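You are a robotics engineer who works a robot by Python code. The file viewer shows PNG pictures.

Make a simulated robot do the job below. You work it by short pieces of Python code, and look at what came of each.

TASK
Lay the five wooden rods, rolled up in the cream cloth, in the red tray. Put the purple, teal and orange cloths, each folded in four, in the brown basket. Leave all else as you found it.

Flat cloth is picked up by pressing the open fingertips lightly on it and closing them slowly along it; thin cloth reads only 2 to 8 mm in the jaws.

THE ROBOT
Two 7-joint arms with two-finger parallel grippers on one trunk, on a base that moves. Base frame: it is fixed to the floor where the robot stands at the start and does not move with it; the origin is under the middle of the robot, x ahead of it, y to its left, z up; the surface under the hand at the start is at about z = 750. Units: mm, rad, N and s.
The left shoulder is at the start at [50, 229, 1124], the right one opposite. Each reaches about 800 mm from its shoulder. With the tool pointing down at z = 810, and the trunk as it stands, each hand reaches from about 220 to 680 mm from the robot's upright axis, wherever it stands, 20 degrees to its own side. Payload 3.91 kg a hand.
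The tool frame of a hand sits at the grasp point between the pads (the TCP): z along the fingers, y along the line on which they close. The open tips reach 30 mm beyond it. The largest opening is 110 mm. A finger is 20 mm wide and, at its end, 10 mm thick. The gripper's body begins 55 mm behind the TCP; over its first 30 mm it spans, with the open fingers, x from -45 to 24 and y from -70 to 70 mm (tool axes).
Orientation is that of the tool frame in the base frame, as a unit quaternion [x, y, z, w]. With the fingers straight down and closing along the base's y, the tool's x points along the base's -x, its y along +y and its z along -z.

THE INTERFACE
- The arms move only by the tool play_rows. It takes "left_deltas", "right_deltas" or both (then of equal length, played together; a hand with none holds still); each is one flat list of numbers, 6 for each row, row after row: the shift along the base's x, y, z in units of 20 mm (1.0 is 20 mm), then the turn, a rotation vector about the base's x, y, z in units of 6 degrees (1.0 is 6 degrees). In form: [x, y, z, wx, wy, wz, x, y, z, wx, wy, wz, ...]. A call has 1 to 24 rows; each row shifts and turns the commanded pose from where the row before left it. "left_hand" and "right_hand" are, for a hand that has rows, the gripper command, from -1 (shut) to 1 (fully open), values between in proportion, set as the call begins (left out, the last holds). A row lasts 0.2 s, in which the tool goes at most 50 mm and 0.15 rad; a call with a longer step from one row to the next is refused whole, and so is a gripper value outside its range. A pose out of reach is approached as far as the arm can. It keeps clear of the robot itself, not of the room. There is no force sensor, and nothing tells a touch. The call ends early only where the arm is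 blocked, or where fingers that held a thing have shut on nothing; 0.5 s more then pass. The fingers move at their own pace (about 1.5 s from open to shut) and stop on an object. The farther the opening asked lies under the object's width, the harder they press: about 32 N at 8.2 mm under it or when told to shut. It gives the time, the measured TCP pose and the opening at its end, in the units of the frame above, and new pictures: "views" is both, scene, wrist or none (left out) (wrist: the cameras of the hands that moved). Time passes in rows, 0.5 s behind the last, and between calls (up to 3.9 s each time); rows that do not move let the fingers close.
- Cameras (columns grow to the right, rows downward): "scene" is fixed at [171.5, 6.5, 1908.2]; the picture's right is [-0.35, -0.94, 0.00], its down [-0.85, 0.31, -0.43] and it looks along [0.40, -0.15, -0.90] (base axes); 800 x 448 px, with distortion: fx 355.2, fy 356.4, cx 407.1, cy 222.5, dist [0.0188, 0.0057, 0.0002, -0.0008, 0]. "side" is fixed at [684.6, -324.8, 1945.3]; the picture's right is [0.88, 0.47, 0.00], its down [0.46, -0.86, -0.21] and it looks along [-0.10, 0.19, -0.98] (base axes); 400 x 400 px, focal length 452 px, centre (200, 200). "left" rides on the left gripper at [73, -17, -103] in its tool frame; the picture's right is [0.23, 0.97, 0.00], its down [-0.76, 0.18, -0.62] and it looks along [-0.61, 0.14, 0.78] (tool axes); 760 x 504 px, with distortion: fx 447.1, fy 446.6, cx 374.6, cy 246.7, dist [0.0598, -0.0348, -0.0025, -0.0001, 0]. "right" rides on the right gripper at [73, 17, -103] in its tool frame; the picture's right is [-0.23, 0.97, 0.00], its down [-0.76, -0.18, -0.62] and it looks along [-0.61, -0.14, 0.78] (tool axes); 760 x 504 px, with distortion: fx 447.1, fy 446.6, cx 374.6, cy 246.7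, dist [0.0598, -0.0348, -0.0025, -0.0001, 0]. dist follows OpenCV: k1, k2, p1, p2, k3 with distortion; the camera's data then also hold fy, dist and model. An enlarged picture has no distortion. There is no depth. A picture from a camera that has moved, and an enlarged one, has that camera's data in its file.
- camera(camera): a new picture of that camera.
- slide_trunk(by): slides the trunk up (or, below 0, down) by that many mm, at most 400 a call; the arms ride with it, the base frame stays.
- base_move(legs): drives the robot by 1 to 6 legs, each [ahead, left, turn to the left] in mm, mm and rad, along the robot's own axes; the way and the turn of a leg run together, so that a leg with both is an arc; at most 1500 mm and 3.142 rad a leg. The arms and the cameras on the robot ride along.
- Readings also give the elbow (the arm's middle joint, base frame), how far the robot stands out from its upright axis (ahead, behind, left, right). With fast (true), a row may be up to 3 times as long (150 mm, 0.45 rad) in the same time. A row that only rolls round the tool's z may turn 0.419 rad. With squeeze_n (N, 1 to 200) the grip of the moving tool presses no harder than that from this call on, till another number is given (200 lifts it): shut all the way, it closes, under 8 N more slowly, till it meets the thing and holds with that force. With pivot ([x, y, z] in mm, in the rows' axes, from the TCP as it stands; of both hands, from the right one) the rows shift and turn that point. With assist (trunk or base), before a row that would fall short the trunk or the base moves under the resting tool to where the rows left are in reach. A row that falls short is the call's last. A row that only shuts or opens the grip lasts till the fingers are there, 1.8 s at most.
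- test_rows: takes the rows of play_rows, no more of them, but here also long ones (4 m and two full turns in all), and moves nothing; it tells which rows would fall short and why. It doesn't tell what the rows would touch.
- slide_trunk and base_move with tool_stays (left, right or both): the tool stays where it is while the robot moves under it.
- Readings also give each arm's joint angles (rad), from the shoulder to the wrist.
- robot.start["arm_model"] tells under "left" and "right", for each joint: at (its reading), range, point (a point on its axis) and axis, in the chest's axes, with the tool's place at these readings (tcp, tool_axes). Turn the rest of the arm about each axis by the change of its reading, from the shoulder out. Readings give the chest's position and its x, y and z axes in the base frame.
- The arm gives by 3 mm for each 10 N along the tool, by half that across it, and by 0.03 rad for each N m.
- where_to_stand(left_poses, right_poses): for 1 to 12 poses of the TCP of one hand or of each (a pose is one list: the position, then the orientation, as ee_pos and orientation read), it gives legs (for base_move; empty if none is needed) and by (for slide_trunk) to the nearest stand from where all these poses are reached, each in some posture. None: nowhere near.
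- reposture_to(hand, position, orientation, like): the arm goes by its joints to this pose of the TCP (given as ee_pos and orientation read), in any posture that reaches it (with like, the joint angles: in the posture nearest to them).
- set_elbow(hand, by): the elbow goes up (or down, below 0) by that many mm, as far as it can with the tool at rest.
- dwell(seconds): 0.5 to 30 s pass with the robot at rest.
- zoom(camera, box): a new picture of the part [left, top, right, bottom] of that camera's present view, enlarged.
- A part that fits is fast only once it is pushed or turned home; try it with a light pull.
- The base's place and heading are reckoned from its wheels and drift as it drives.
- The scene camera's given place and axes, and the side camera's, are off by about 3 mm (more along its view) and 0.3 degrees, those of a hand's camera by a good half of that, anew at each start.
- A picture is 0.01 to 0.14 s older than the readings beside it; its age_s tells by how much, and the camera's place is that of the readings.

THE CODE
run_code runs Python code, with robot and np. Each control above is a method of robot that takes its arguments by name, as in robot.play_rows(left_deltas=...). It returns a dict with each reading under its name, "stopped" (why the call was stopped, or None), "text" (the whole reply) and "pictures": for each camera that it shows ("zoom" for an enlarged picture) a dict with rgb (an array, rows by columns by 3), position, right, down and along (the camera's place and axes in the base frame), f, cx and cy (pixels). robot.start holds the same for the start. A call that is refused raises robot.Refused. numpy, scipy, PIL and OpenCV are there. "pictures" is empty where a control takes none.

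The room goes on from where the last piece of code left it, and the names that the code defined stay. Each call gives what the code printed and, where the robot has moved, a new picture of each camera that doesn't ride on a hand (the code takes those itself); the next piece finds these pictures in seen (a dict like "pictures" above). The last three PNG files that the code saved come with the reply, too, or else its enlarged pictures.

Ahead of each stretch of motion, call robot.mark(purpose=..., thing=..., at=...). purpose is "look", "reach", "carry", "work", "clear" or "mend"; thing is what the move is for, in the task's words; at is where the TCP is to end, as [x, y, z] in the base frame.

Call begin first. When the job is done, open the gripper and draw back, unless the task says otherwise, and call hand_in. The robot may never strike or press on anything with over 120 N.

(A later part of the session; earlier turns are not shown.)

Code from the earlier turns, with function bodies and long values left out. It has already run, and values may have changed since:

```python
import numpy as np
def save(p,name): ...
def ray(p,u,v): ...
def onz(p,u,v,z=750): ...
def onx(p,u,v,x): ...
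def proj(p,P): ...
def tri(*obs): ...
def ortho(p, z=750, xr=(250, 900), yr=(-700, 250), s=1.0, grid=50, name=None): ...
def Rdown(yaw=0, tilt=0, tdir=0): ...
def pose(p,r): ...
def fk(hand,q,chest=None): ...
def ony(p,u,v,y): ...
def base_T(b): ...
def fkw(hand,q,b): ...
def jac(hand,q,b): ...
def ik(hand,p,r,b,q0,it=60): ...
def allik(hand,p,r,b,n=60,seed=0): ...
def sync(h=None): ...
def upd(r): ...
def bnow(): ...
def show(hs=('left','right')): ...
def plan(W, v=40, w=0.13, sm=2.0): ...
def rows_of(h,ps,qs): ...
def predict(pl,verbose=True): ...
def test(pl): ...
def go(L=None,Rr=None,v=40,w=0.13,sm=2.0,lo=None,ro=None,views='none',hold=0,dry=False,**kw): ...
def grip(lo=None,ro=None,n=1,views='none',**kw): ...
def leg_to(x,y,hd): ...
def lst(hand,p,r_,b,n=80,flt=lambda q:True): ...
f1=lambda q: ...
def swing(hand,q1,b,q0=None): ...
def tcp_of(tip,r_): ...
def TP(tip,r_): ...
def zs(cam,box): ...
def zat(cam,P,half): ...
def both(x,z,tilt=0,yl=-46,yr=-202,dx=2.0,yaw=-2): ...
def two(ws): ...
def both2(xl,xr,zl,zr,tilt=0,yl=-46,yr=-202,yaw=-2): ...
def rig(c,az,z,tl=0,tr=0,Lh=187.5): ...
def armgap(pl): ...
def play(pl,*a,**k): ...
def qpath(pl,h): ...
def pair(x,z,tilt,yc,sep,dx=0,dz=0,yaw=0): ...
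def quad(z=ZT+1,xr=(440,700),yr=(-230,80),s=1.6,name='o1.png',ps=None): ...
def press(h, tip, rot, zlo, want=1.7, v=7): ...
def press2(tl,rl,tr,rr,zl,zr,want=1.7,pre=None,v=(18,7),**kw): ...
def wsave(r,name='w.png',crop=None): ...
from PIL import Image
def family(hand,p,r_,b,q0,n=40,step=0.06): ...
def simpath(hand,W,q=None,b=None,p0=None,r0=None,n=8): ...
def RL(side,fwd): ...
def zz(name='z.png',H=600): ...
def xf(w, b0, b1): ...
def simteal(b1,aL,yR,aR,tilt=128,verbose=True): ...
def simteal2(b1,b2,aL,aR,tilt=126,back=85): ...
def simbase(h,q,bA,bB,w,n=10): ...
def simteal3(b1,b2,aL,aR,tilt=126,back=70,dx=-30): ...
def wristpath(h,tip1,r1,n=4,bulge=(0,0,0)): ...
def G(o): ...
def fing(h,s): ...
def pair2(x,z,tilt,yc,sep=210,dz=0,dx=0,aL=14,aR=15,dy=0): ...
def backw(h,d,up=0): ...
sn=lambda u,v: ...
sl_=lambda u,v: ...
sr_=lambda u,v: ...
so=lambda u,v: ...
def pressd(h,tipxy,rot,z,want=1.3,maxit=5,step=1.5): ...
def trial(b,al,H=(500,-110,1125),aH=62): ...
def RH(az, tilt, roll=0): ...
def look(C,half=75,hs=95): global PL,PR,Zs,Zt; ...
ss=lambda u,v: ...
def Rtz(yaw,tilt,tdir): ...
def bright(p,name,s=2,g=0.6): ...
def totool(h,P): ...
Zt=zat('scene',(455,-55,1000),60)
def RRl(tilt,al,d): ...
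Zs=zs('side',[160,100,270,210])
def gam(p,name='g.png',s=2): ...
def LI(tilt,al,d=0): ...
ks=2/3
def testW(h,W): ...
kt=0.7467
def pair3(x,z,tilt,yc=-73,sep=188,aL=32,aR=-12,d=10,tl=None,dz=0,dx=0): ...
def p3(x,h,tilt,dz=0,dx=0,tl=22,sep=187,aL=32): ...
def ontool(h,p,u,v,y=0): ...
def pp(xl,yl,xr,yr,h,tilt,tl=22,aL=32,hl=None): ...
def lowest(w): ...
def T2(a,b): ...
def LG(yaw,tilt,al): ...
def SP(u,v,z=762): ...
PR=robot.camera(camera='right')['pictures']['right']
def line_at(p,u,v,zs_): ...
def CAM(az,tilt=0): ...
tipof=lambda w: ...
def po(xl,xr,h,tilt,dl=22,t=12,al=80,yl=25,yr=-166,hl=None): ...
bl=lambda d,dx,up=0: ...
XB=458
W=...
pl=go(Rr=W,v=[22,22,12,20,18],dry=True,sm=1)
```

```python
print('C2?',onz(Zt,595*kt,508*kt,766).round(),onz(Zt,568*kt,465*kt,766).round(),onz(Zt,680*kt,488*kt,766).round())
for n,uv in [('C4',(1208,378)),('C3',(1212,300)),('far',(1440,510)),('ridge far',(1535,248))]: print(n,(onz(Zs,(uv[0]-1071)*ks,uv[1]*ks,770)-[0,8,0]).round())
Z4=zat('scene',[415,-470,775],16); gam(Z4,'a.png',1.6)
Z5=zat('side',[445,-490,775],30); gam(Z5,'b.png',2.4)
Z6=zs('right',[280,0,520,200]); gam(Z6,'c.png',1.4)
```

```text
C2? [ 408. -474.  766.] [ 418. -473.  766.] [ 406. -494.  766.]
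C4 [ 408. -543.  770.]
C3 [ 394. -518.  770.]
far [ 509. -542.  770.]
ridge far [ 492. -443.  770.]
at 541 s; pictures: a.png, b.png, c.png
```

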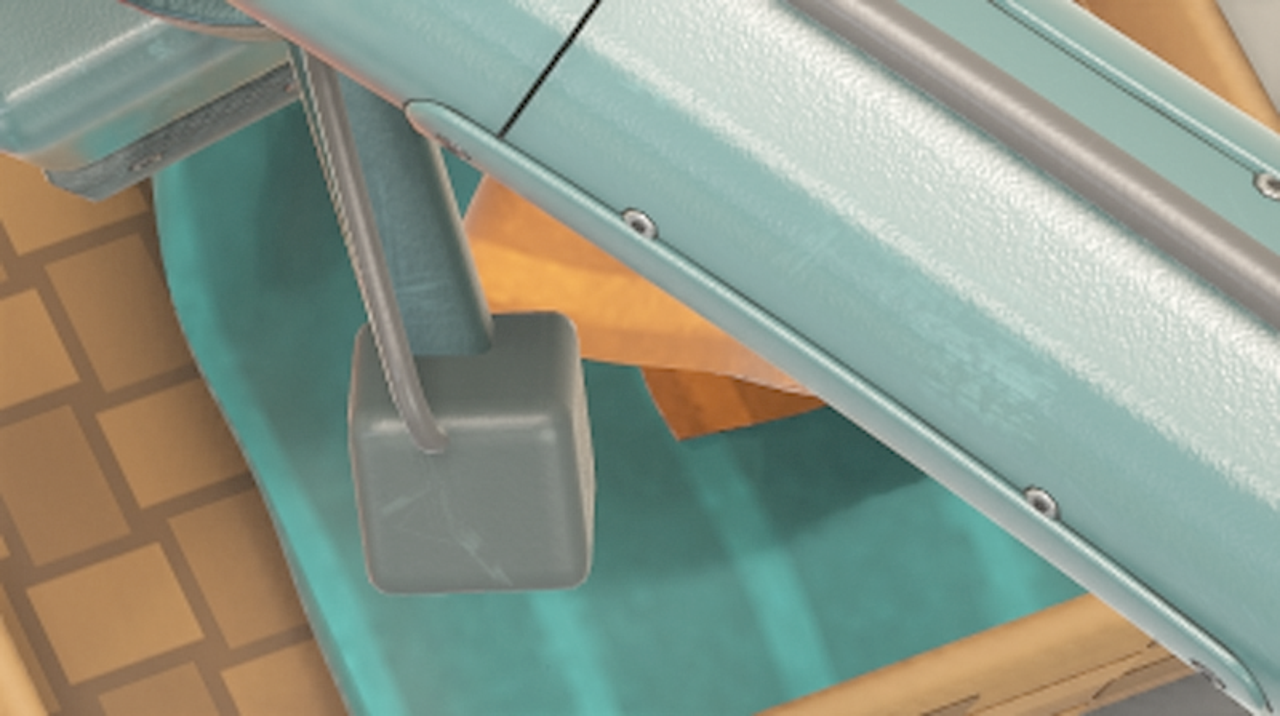

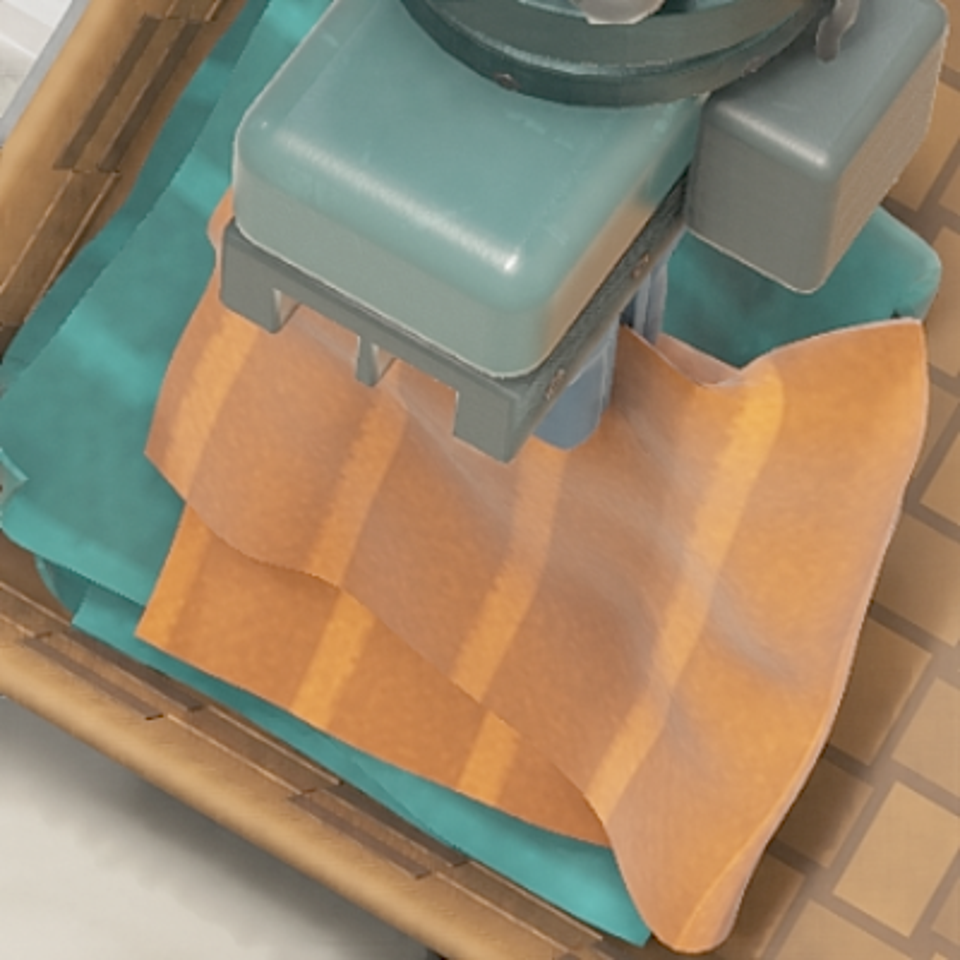

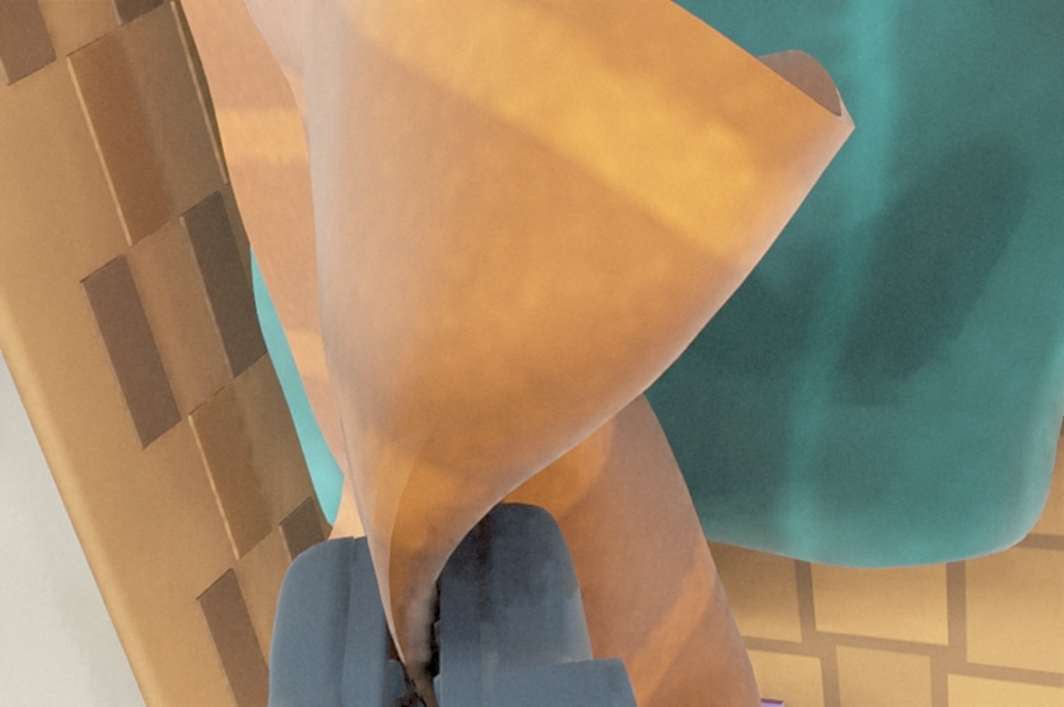

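```python
print(show())
```

```text
left [407.1 218.8 972.2] err [-0.  -0.5  0.6] rot err [-0.1  0.2 -0. ] open 90.5 elbow [125.8, 515.9, 1187.0] q [ 0.71  1.86 -0.91  2.24  2.17 -0.66  1.67]
right [ 457.4 -447.6  866.5] err [-0.6  2.5 -0.9] rot err [-0.  -0.3  0.3] open 3.0 elbow [181.9, -451.0, 1094.1] q [ 1.47  0.61 -1.72  1.29  1.04 -1.59  0.48]
t 541.1 base [-20.1, 9.5, -0.265] chest [-22.4, 5.9, 1123.9] stopped None
None
at 541 s; pictures: none, as the robot has not moved
```

```python
look([450,-490,775],45,62)
```

```text
scales [0.7466666666666667, 0.6666666666666666] split at 1071
at 541 s; pictures: w.png, z.png
```

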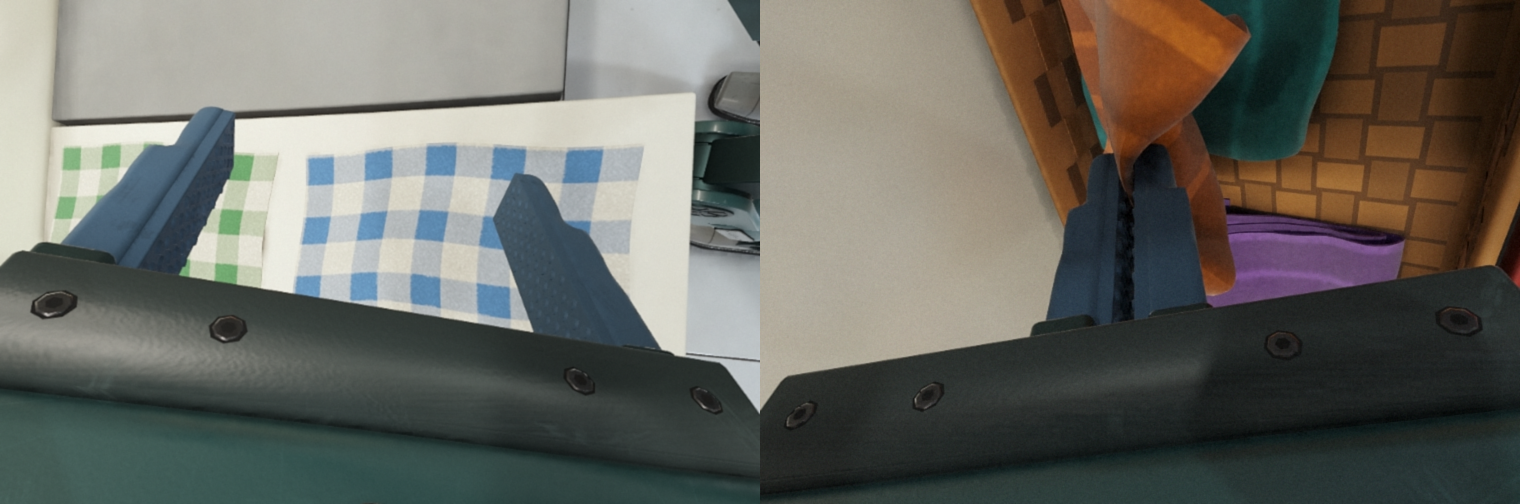

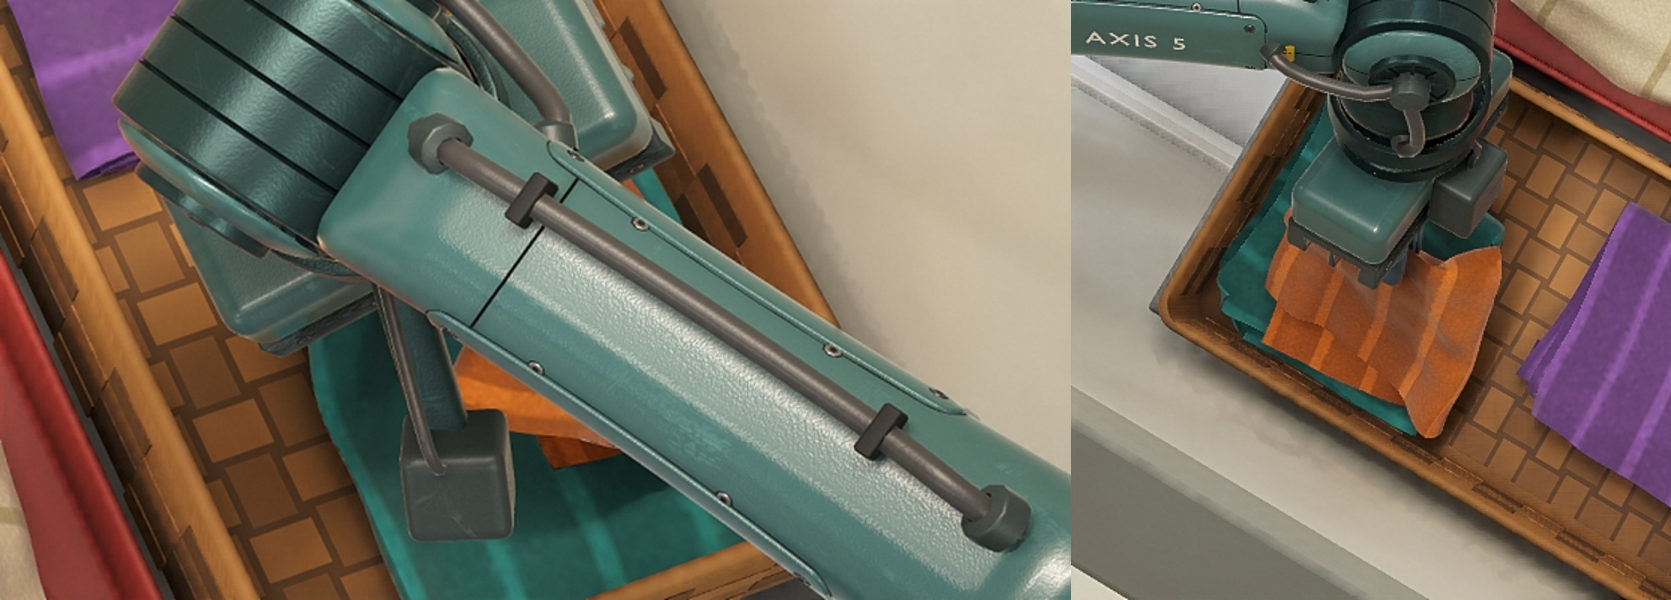

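```python
Z1=zat('scene',[420,-480,785],22)
Z2=zat('side',[440,-505,780],34)
a=Image.fromarray(Z1['rgb']); b=Image.fromarray(Z2['rgb'])
print(a.size,b.size)
gam(Z1,'a.png',1.6); gam(Z2,'b.png',2.2); gam(PR,'c.png',2)
```

```text
(800, 448) (400, 400)
at 541 s; pictures: a.png, b.png, c.png
```

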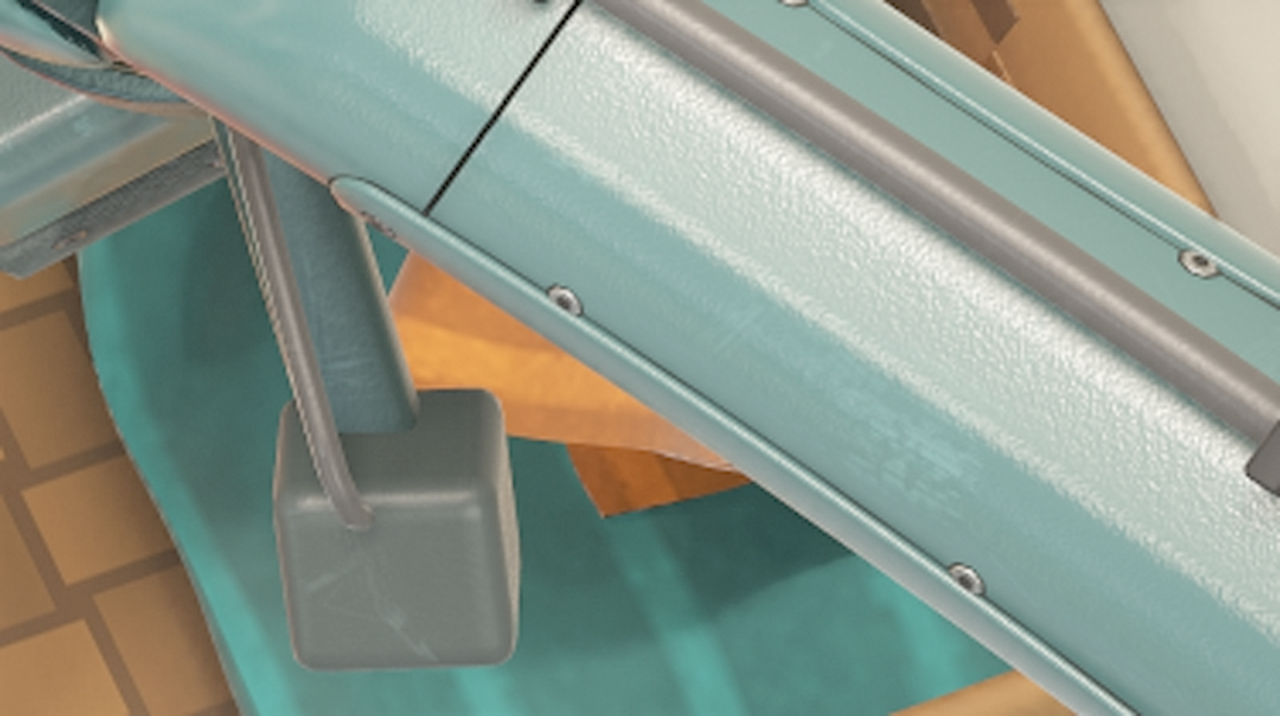

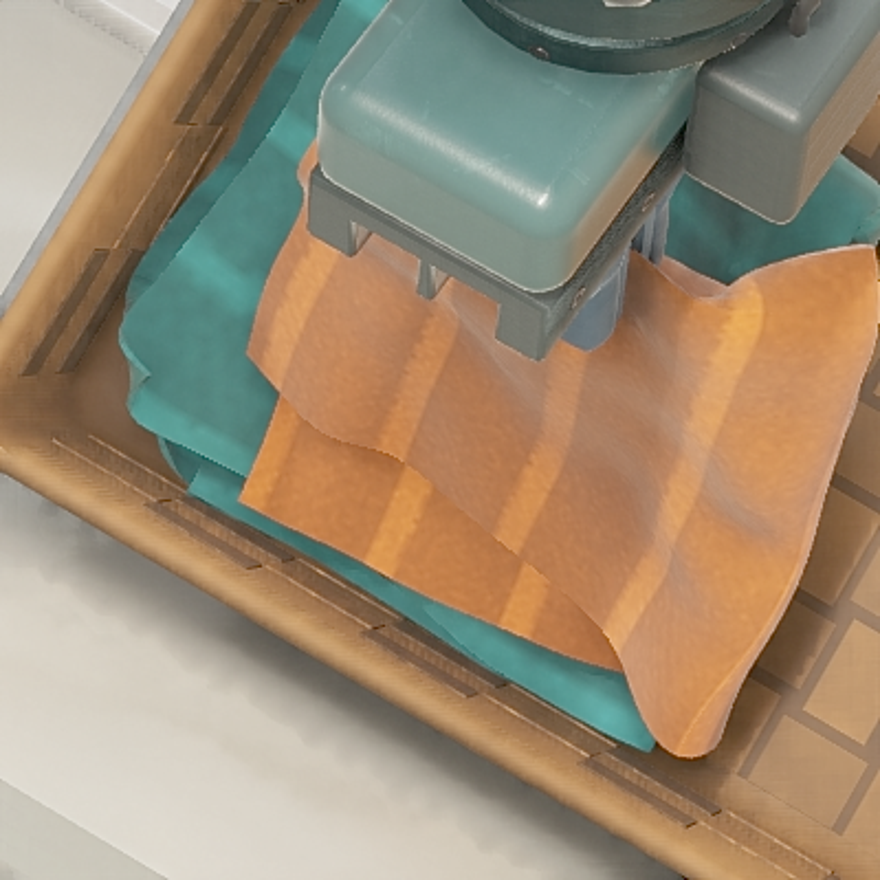

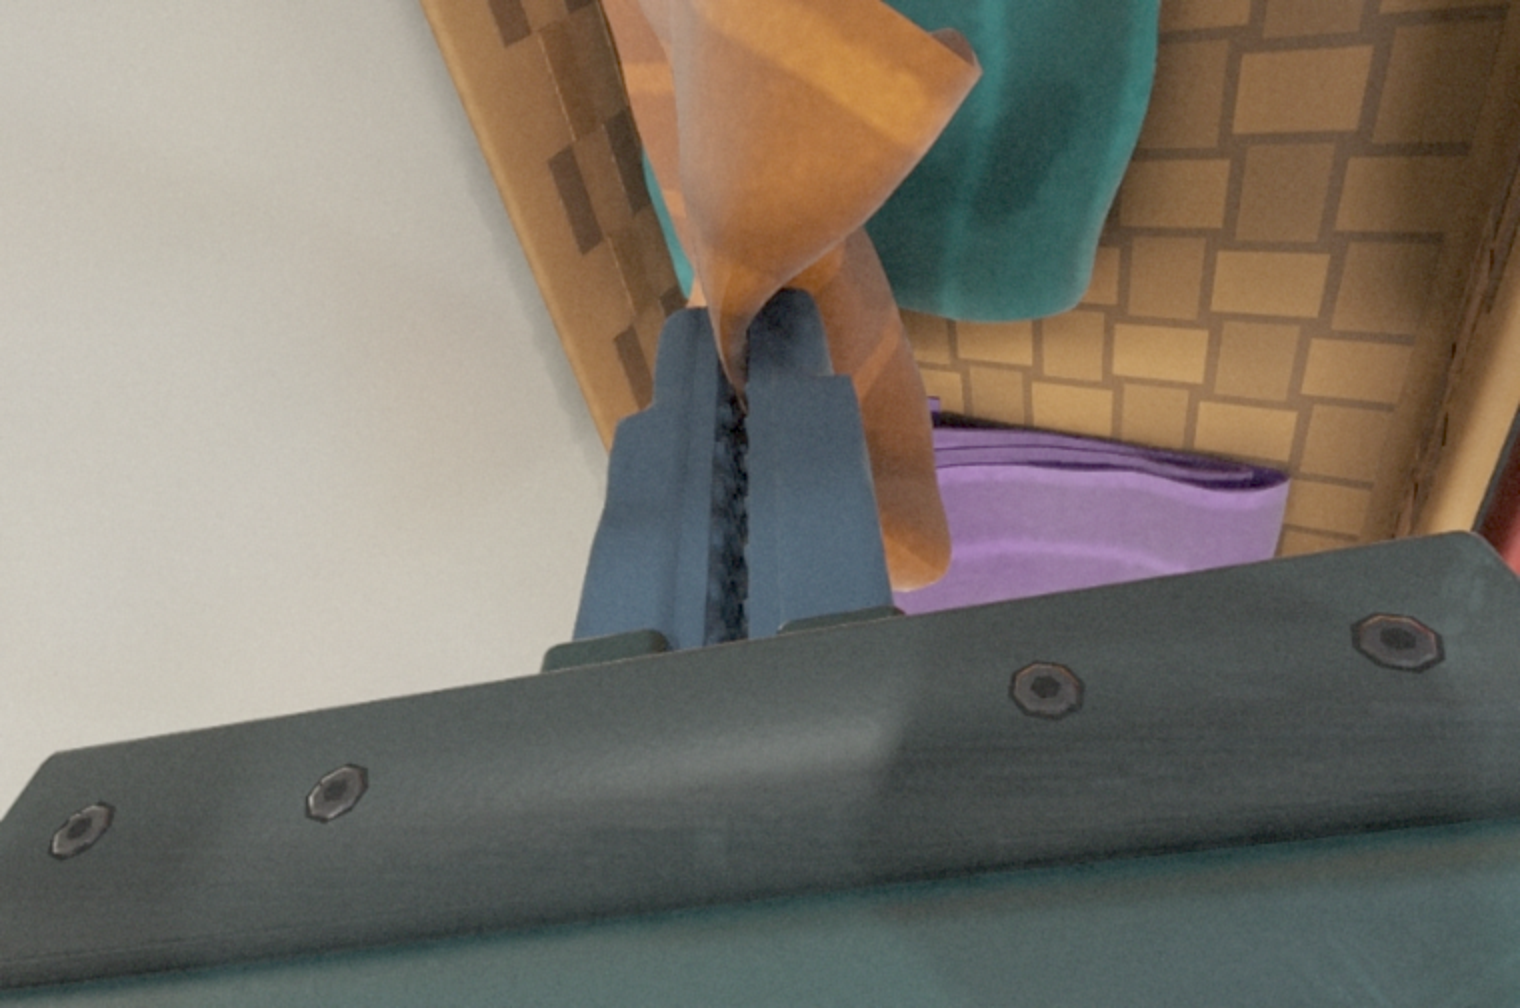

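```python
Z3=zat('scene',[410,-480,772],9)
im=Z3['rgb'].astype(float); im=np.clip((im/255.)**0.5*255,0,255).astype('uint8')
Image.fromarray(im).resize((1400,784)).save('a.png')
Z4=robot.zoom(camera='right',box=[380,0,560,120])['pictures']['zoom']
gam(Z4,'b.png',1.6)
for z in (766,775,785,795): print(z,onz(Z1,604/1.6,516/1.6,z), onz(Z1,568/1.6,445/1.6,z), onz(Z1,748/1.6,484/1.6,z))
```

```text
766 [ 408.11 -473.8   766.  ] [ 418.57 -473.95  766.  ] [ 405.48 -493.75  766.  ]
775 [ 406.24 -470.01  775.  ] [ 416.62 -470.17  775.  ] [ 403.64 -489.81  775.  ]
785 [ 404.17 -465.81  785.  ] [ 414.46 -465.96  785.  ] [ 401.59 -485.43  785.  ]
795 [ 402.1 -461.6  795. ] [ 412.29 -461.76  795.  ] [ 399.54 -481.05  795.  ]
at 541 s; pictures: a.png, b.png
```

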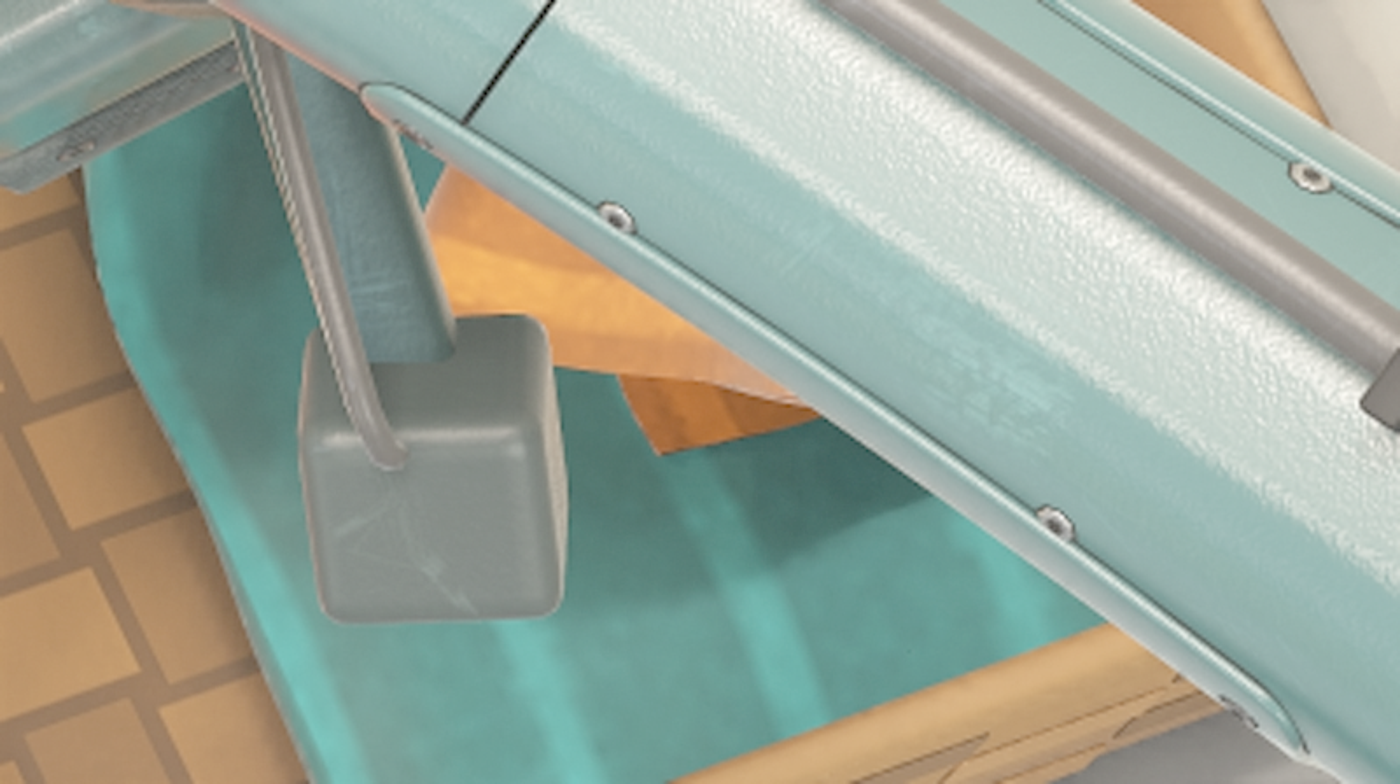

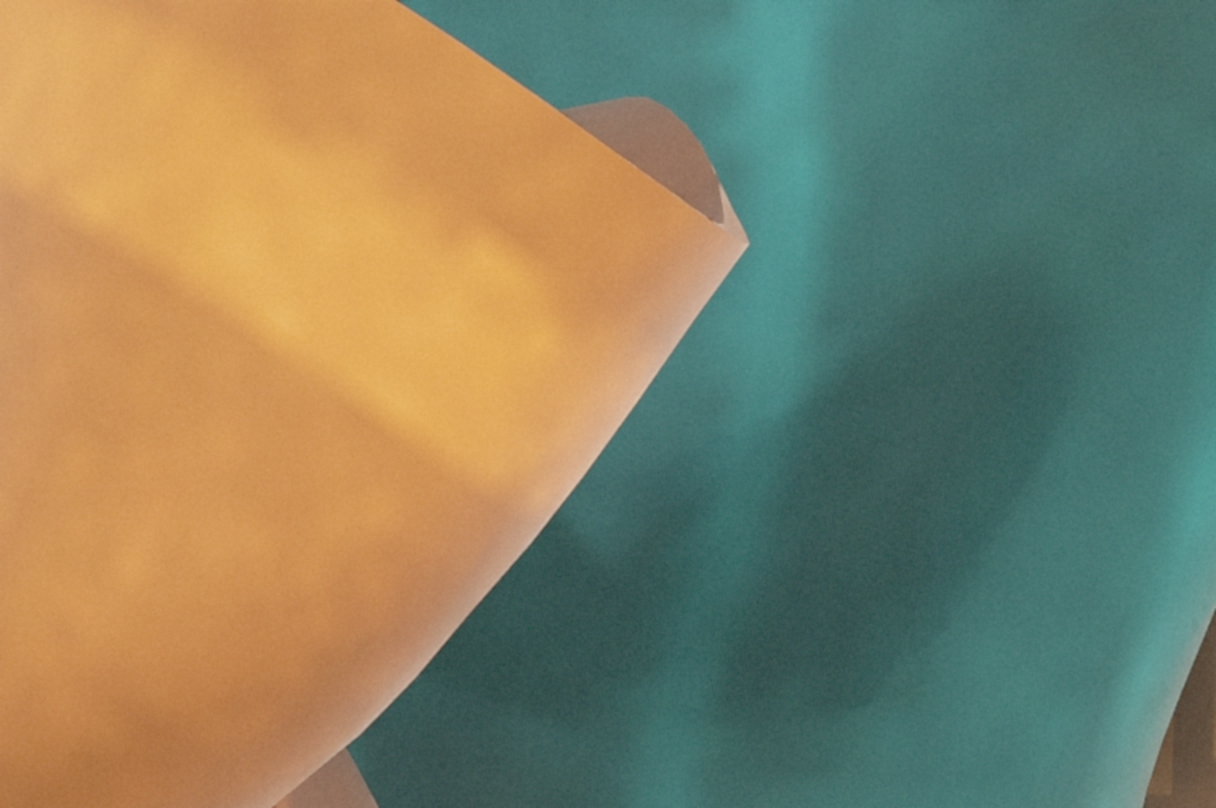

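```python
W=[TP([XB,-436,843],RL(22,0)),TP([XB,-412,818],RL(14,0)),TP([XB,-399,790],RL(10,0))]
pl=go(Rr=W,v=10,dry=True)
testW('right',W)
```

```text
pred right rows 11 q [ 1.35  0.61 -1.58  1.23  1.28 -1.45  0.4 ] elbow [ 177. -450. 1065.] min y -454.0 max err 0.0
test: every row is in reach
every row is in reach
at 541 s; pictures: scene, side
```

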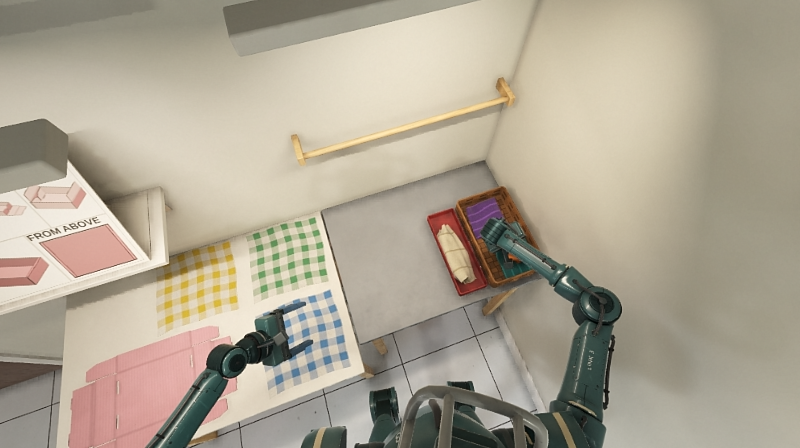

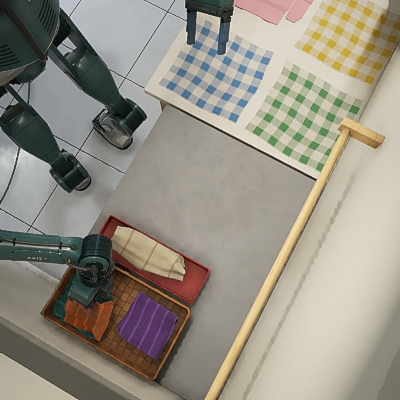

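```python
robot.mark(purpose='carry',thing='orange cloth, folded in four, into the brown basket',at=[float(v) for v in W[-1][0]])
go(Rr=W[:1],v=10); show()
look([450,-480,775],45,62)
```

```text
left [407.1 218.8 972.1] err [-0.  -0.5  0.5] rot err [-0.1  0.1  0.1] open 90.5 elbow [125.8, 516.1, 1187.9] q [ 0.71  1.86 -0.91  2.24  2.17 -0.66  1.66]
right [ 457.7 -422.2  869.9] err [-0.3  2.6 -0.9] rot err [-0.1 -0.2  0.3] open 3.0 elbow [179.2, -454.0, 1096.1] q [ 1.47  0.62 -1.66  1.3   1.18 -1.57  0.45]
t 542.5 base [-20.1, 9.5, -0.265] chest [-22.3, 5.9, 1125.0] stopped None
scales [0.7466666666666667, 0.6666666666666666] split at 1071
at 543 s; pictures: scene, side, w.png, z.png
```

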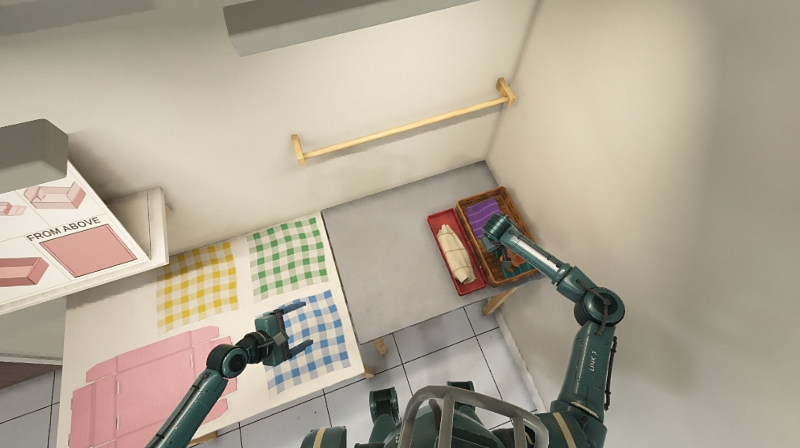

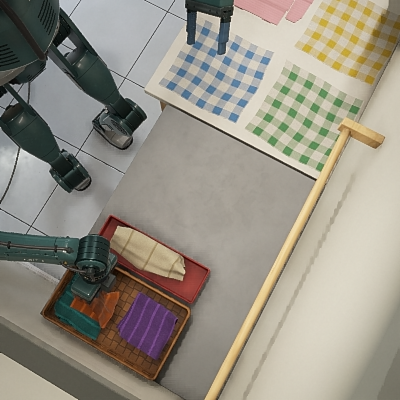

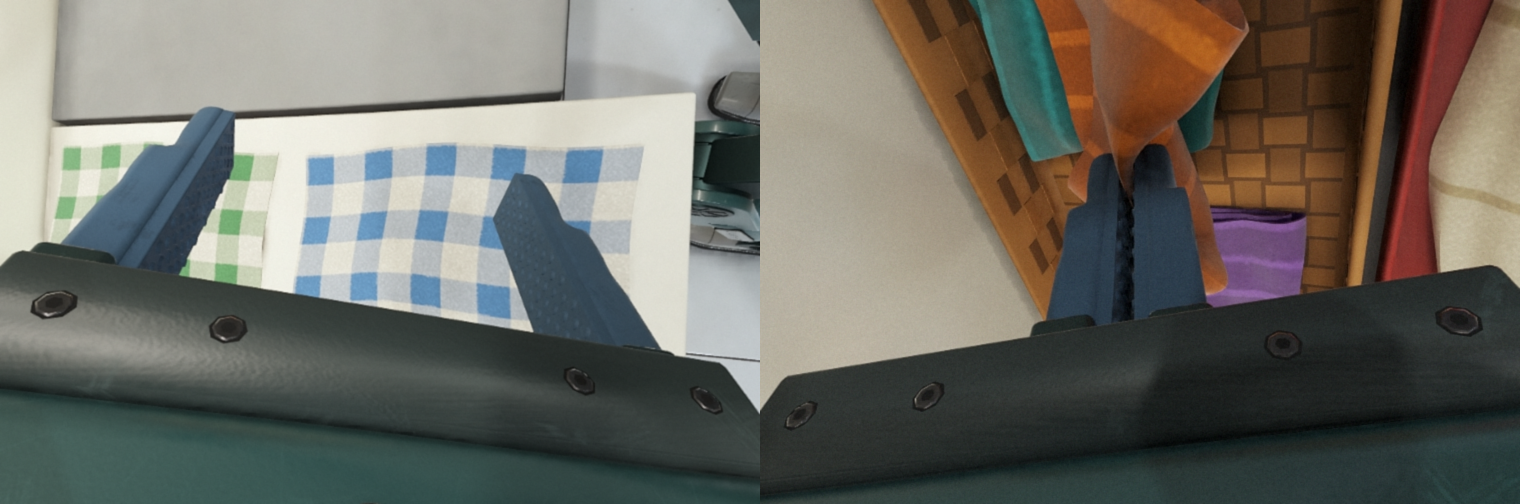

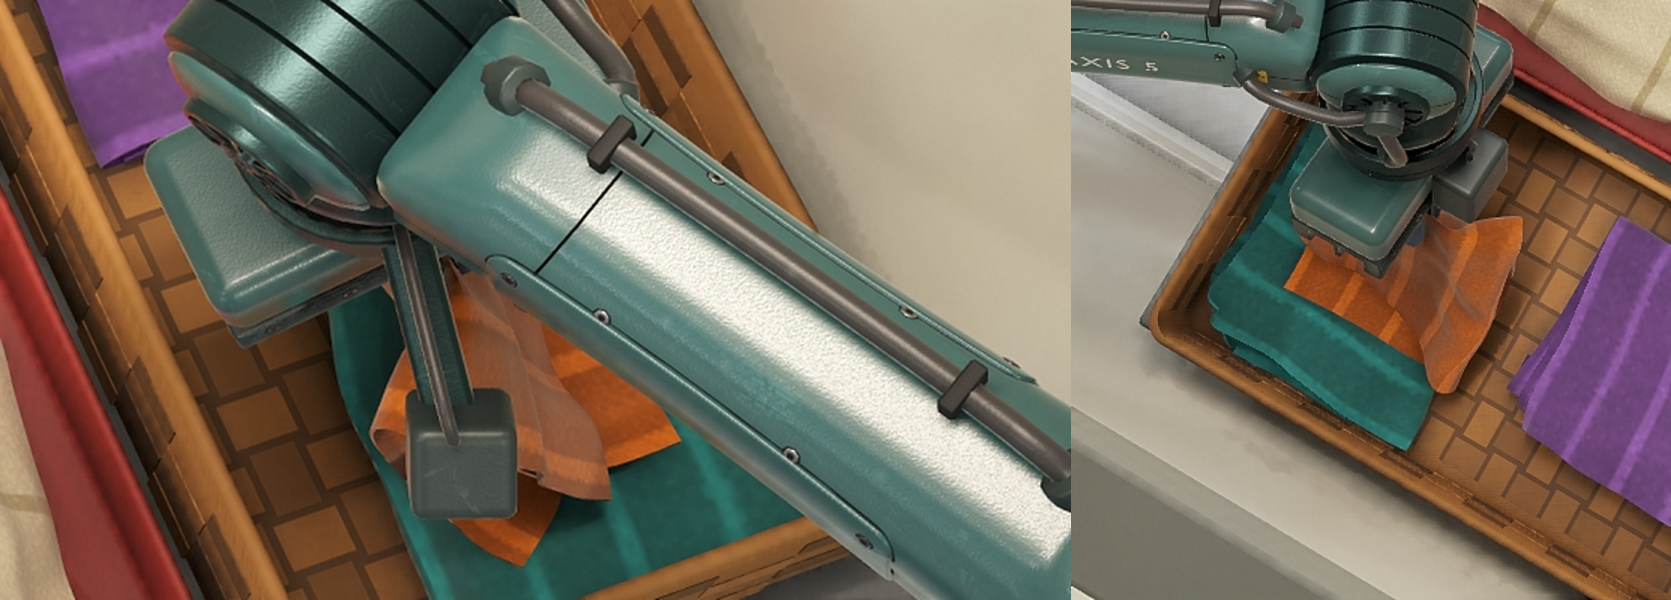

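```python
kt=0.7467; ks=2/3
for n,(u,v) in dict(C2=(525,567),C3=(612,497),C4=(680,441),e1=(452,520),e2=(560,495)).items():
    print(n,[onz(Zt,u*kt,v*kt,z).round(0) for z in (767,780)])
print(tri((Zt,680*kt,441*kt),(Zs,(1284-1071)*ks,289*ks)))
Z1=zat('scene',[415,-465,780],20)
gam(Z1,'a.png',1.8)
```

```text
C2 [array([ 384., -444.,  767.]), array([ 382., -439.,  780.])]
C3 [array([ 394., -477.,  767.]), array([ 392., -471.,  780.])]
C4 [array([ 402., -502.,  767.]), array([ 400., -497.,  780.])]
e1 [array([ 404., -431.,  767.]), array([ 401., -426.,  780.])]
e2 [array([ 400., -463.,  767.]), array([ 397., -458.,  780.])]
(array([ 402.7, -499.5,  769.7]), [2.0, 2.0])
at 543 s; pictures: a.png
```

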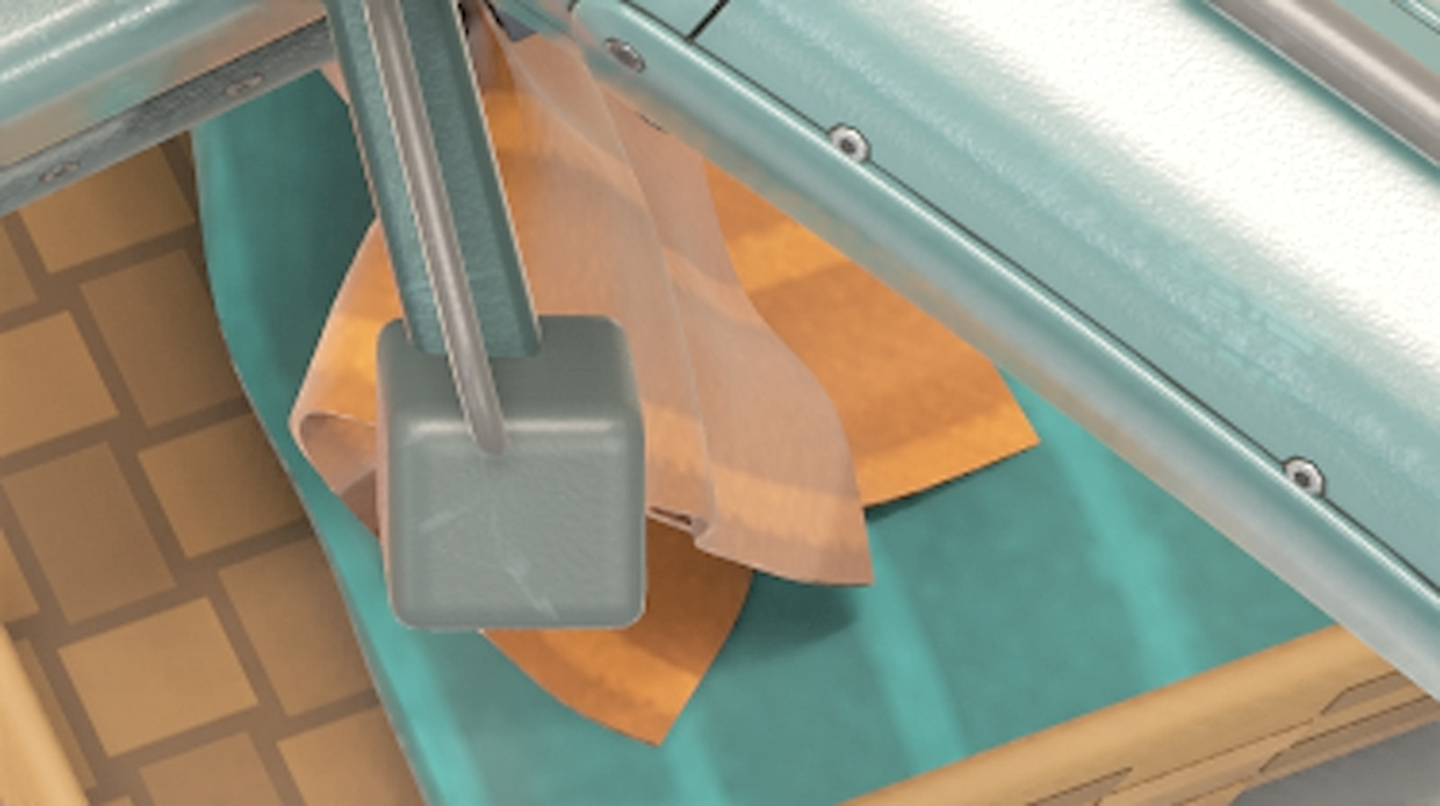

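```python
Z4=robot.zoom(camera='right',box=[220,0,540,212])['pictures']['zoom']
gam(Z4,'b.png',1.8)
Z2=zat('side',[455,-470,780],34); gam(Z2,'c.png',2.4)
print('loop',tri((PR,488,30),(Z1,295/1.8,420/1.8)))
for P in ([384,-444,767],[379,-435,790],[392,-472,780],[402,-500,770]):
    print(P,np.round(proj(PR,P)),np.round(np.array(proj(Z2,P))*2.4))
```

```text
loop (array([ 418.1, -394.6,  840.4]), [0.3, 0.3])
[384, -444, 767] [ 381. -128.] [238. 169.]
[379, -435, 790] [ 377. -149.] [205. 106.]
[392, -472, 780] [303. -75.] [174. 328.]
[402, -500, 770] [267. -35.] [154. 496.]
at 543 s; pictures: b.png, c.png
```

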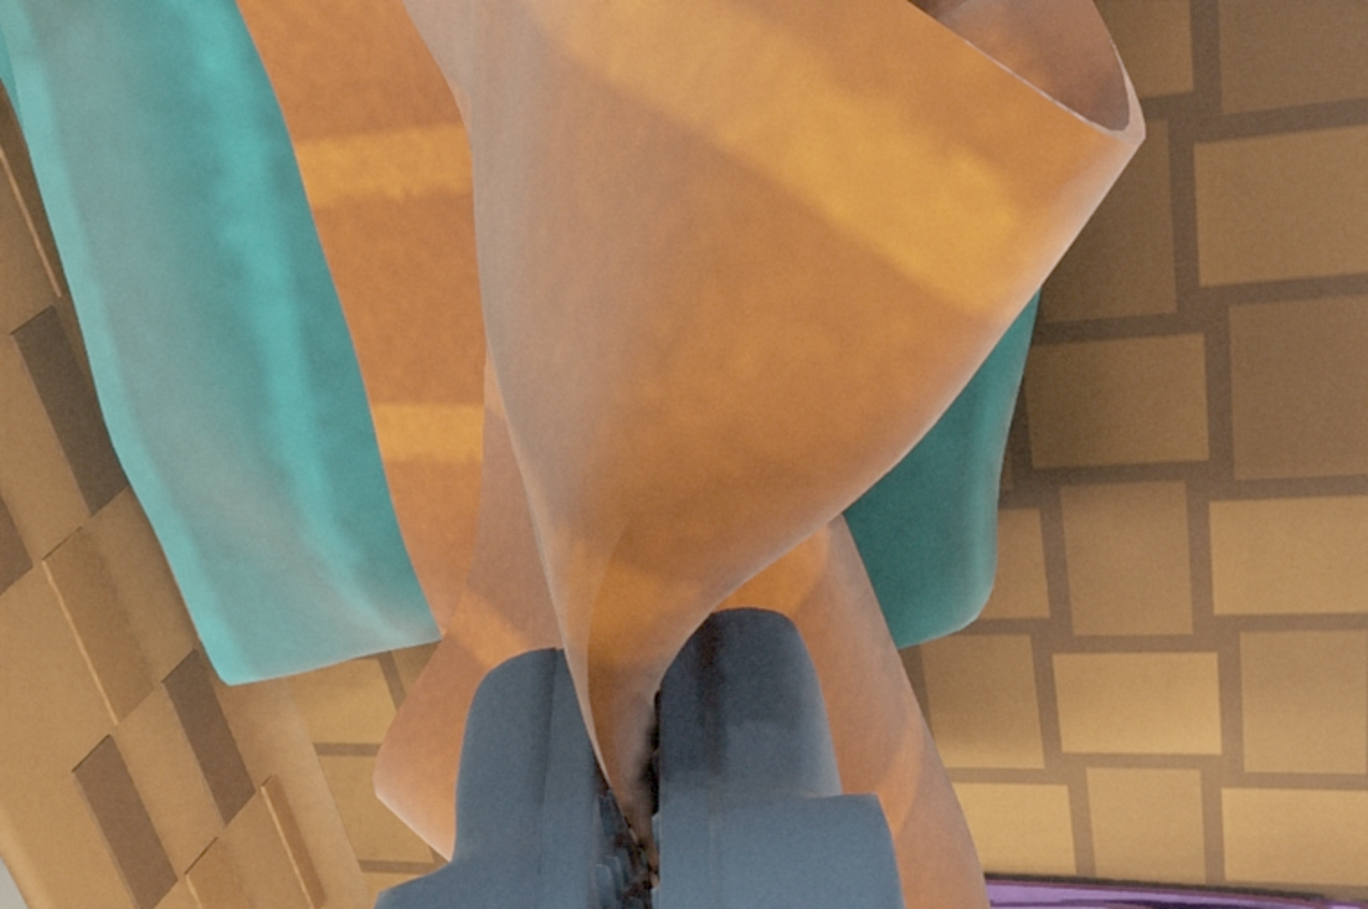

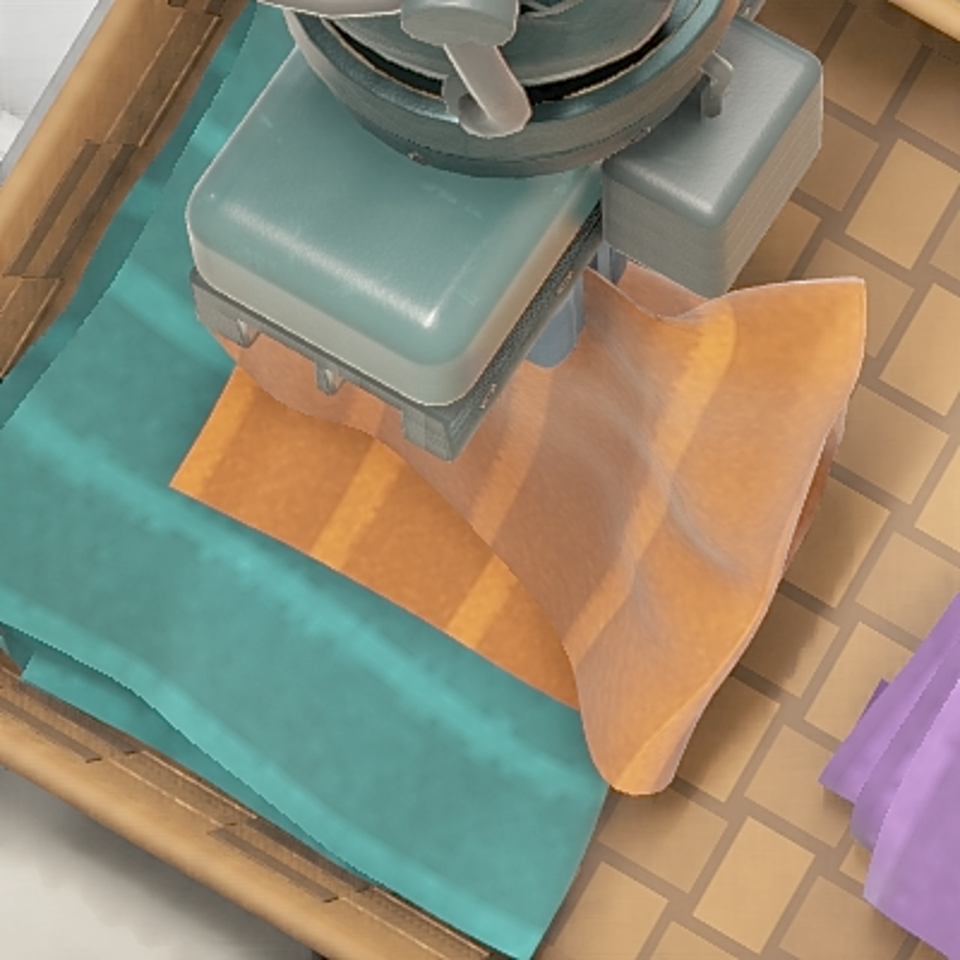

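```python
am=robot.start['arm_model']['right']
js=am['joints'] if 'joints' in am else am
print([j['range'] for j in js] if isinstance(js,list) else am.keys())
for s in (34,40,46):
    W=[TP([XB,-468,880],RL(28,0)),TP([XB,-512,882],RL(s-2,0)),TP([XB,-521,864],RL(s,0)),TP([XB,-513,844],RL(s,0)),TP([XB,-498,829],RL(s-2,0))]
    print(s); pl=go(Rr=W,v=12,dry=True)
```

```text
dict_keys(['at', 'range', 'point', 'axis', 'slides', 'tcp', 'tool_axes'])
34
pred right rows 15 q [ 1.46  0.63 -1.74  1.2   1.04 -1.52  0.41] elbow [ 177. -455. 1091.] min y -463.0 max err 0.0
test: every row is in reach
40
pred right rows 15 q [ 1.46  0.59 -1.79  1.22  0.97 -1.55  0.47] elbow [ 183. -448. 1090.] min y -459.0 max err 0.0
test: every row is in reach
46
pred right rows 15 q [ 1.45  0.56 -1.83  1.22  0.9  -1.59  0.53] elbow [ 191. -440. 1087.] min y -458.0 max err 0.0
test: every row is in reach
at 543 s; pictures: scene, side
```

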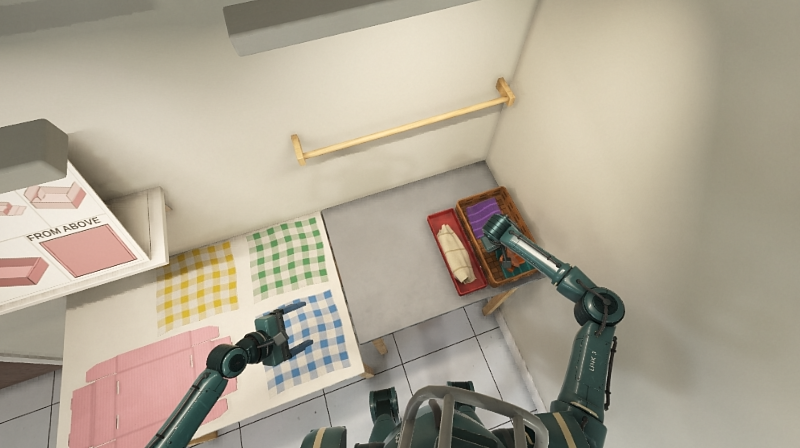

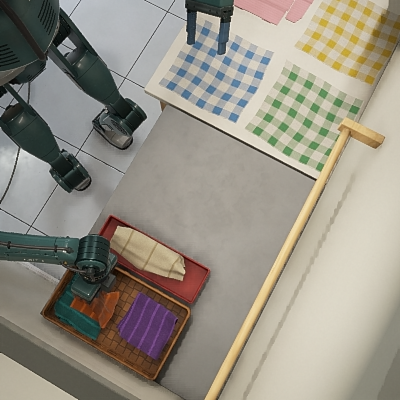

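```python
W=[TP([XB,-455,878],RL(27,0)),TP([XB,-485,894],RL(34,0)),TP([XB,-516,888],RL(39,0)),TP([XB,-522,865],RL(41,0)),TP([XB,-515,845],RL(41,0)),TP([XB,-501,830],RL(39,0))]
robot.mark(purpose='mend',thing='orange cloth, laid again so that its lowest layer trails with the others',at=[float(v) for v in W[-1][0]])
go(Rr=W,v=12); show()
look([450,-490,775],45,62)
```

```text
left [407.1 218.8 972.1] err [-0.  -0.5  0.5] rot err [-0.1  0.2 -0. ] open 90.5 elbow [124.9, 516.1, 1185.9] q [ 0.71  1.86 -0.9   2.24  2.17 -0.67  1.67]
right [ 457.7 -479.   852.8] err [-0.3  3.1 -0.5] rot err [ 0.1 -0.4  0.3] open 3.0 elbow [182.9, -449.0, 1088.9] q [ 1.46  0.6  -1.8   1.23  0.96 -1.56  0.48]
t 546.2 base [-20.1, 9.5, -0.265] chest [-22.3, 5.9, 1122.8] stopped None
scales [0.7466666666666667, 0.6666666666666666] split at 1071
at 546 s; pictures: scene, side, w.png, z.png
```

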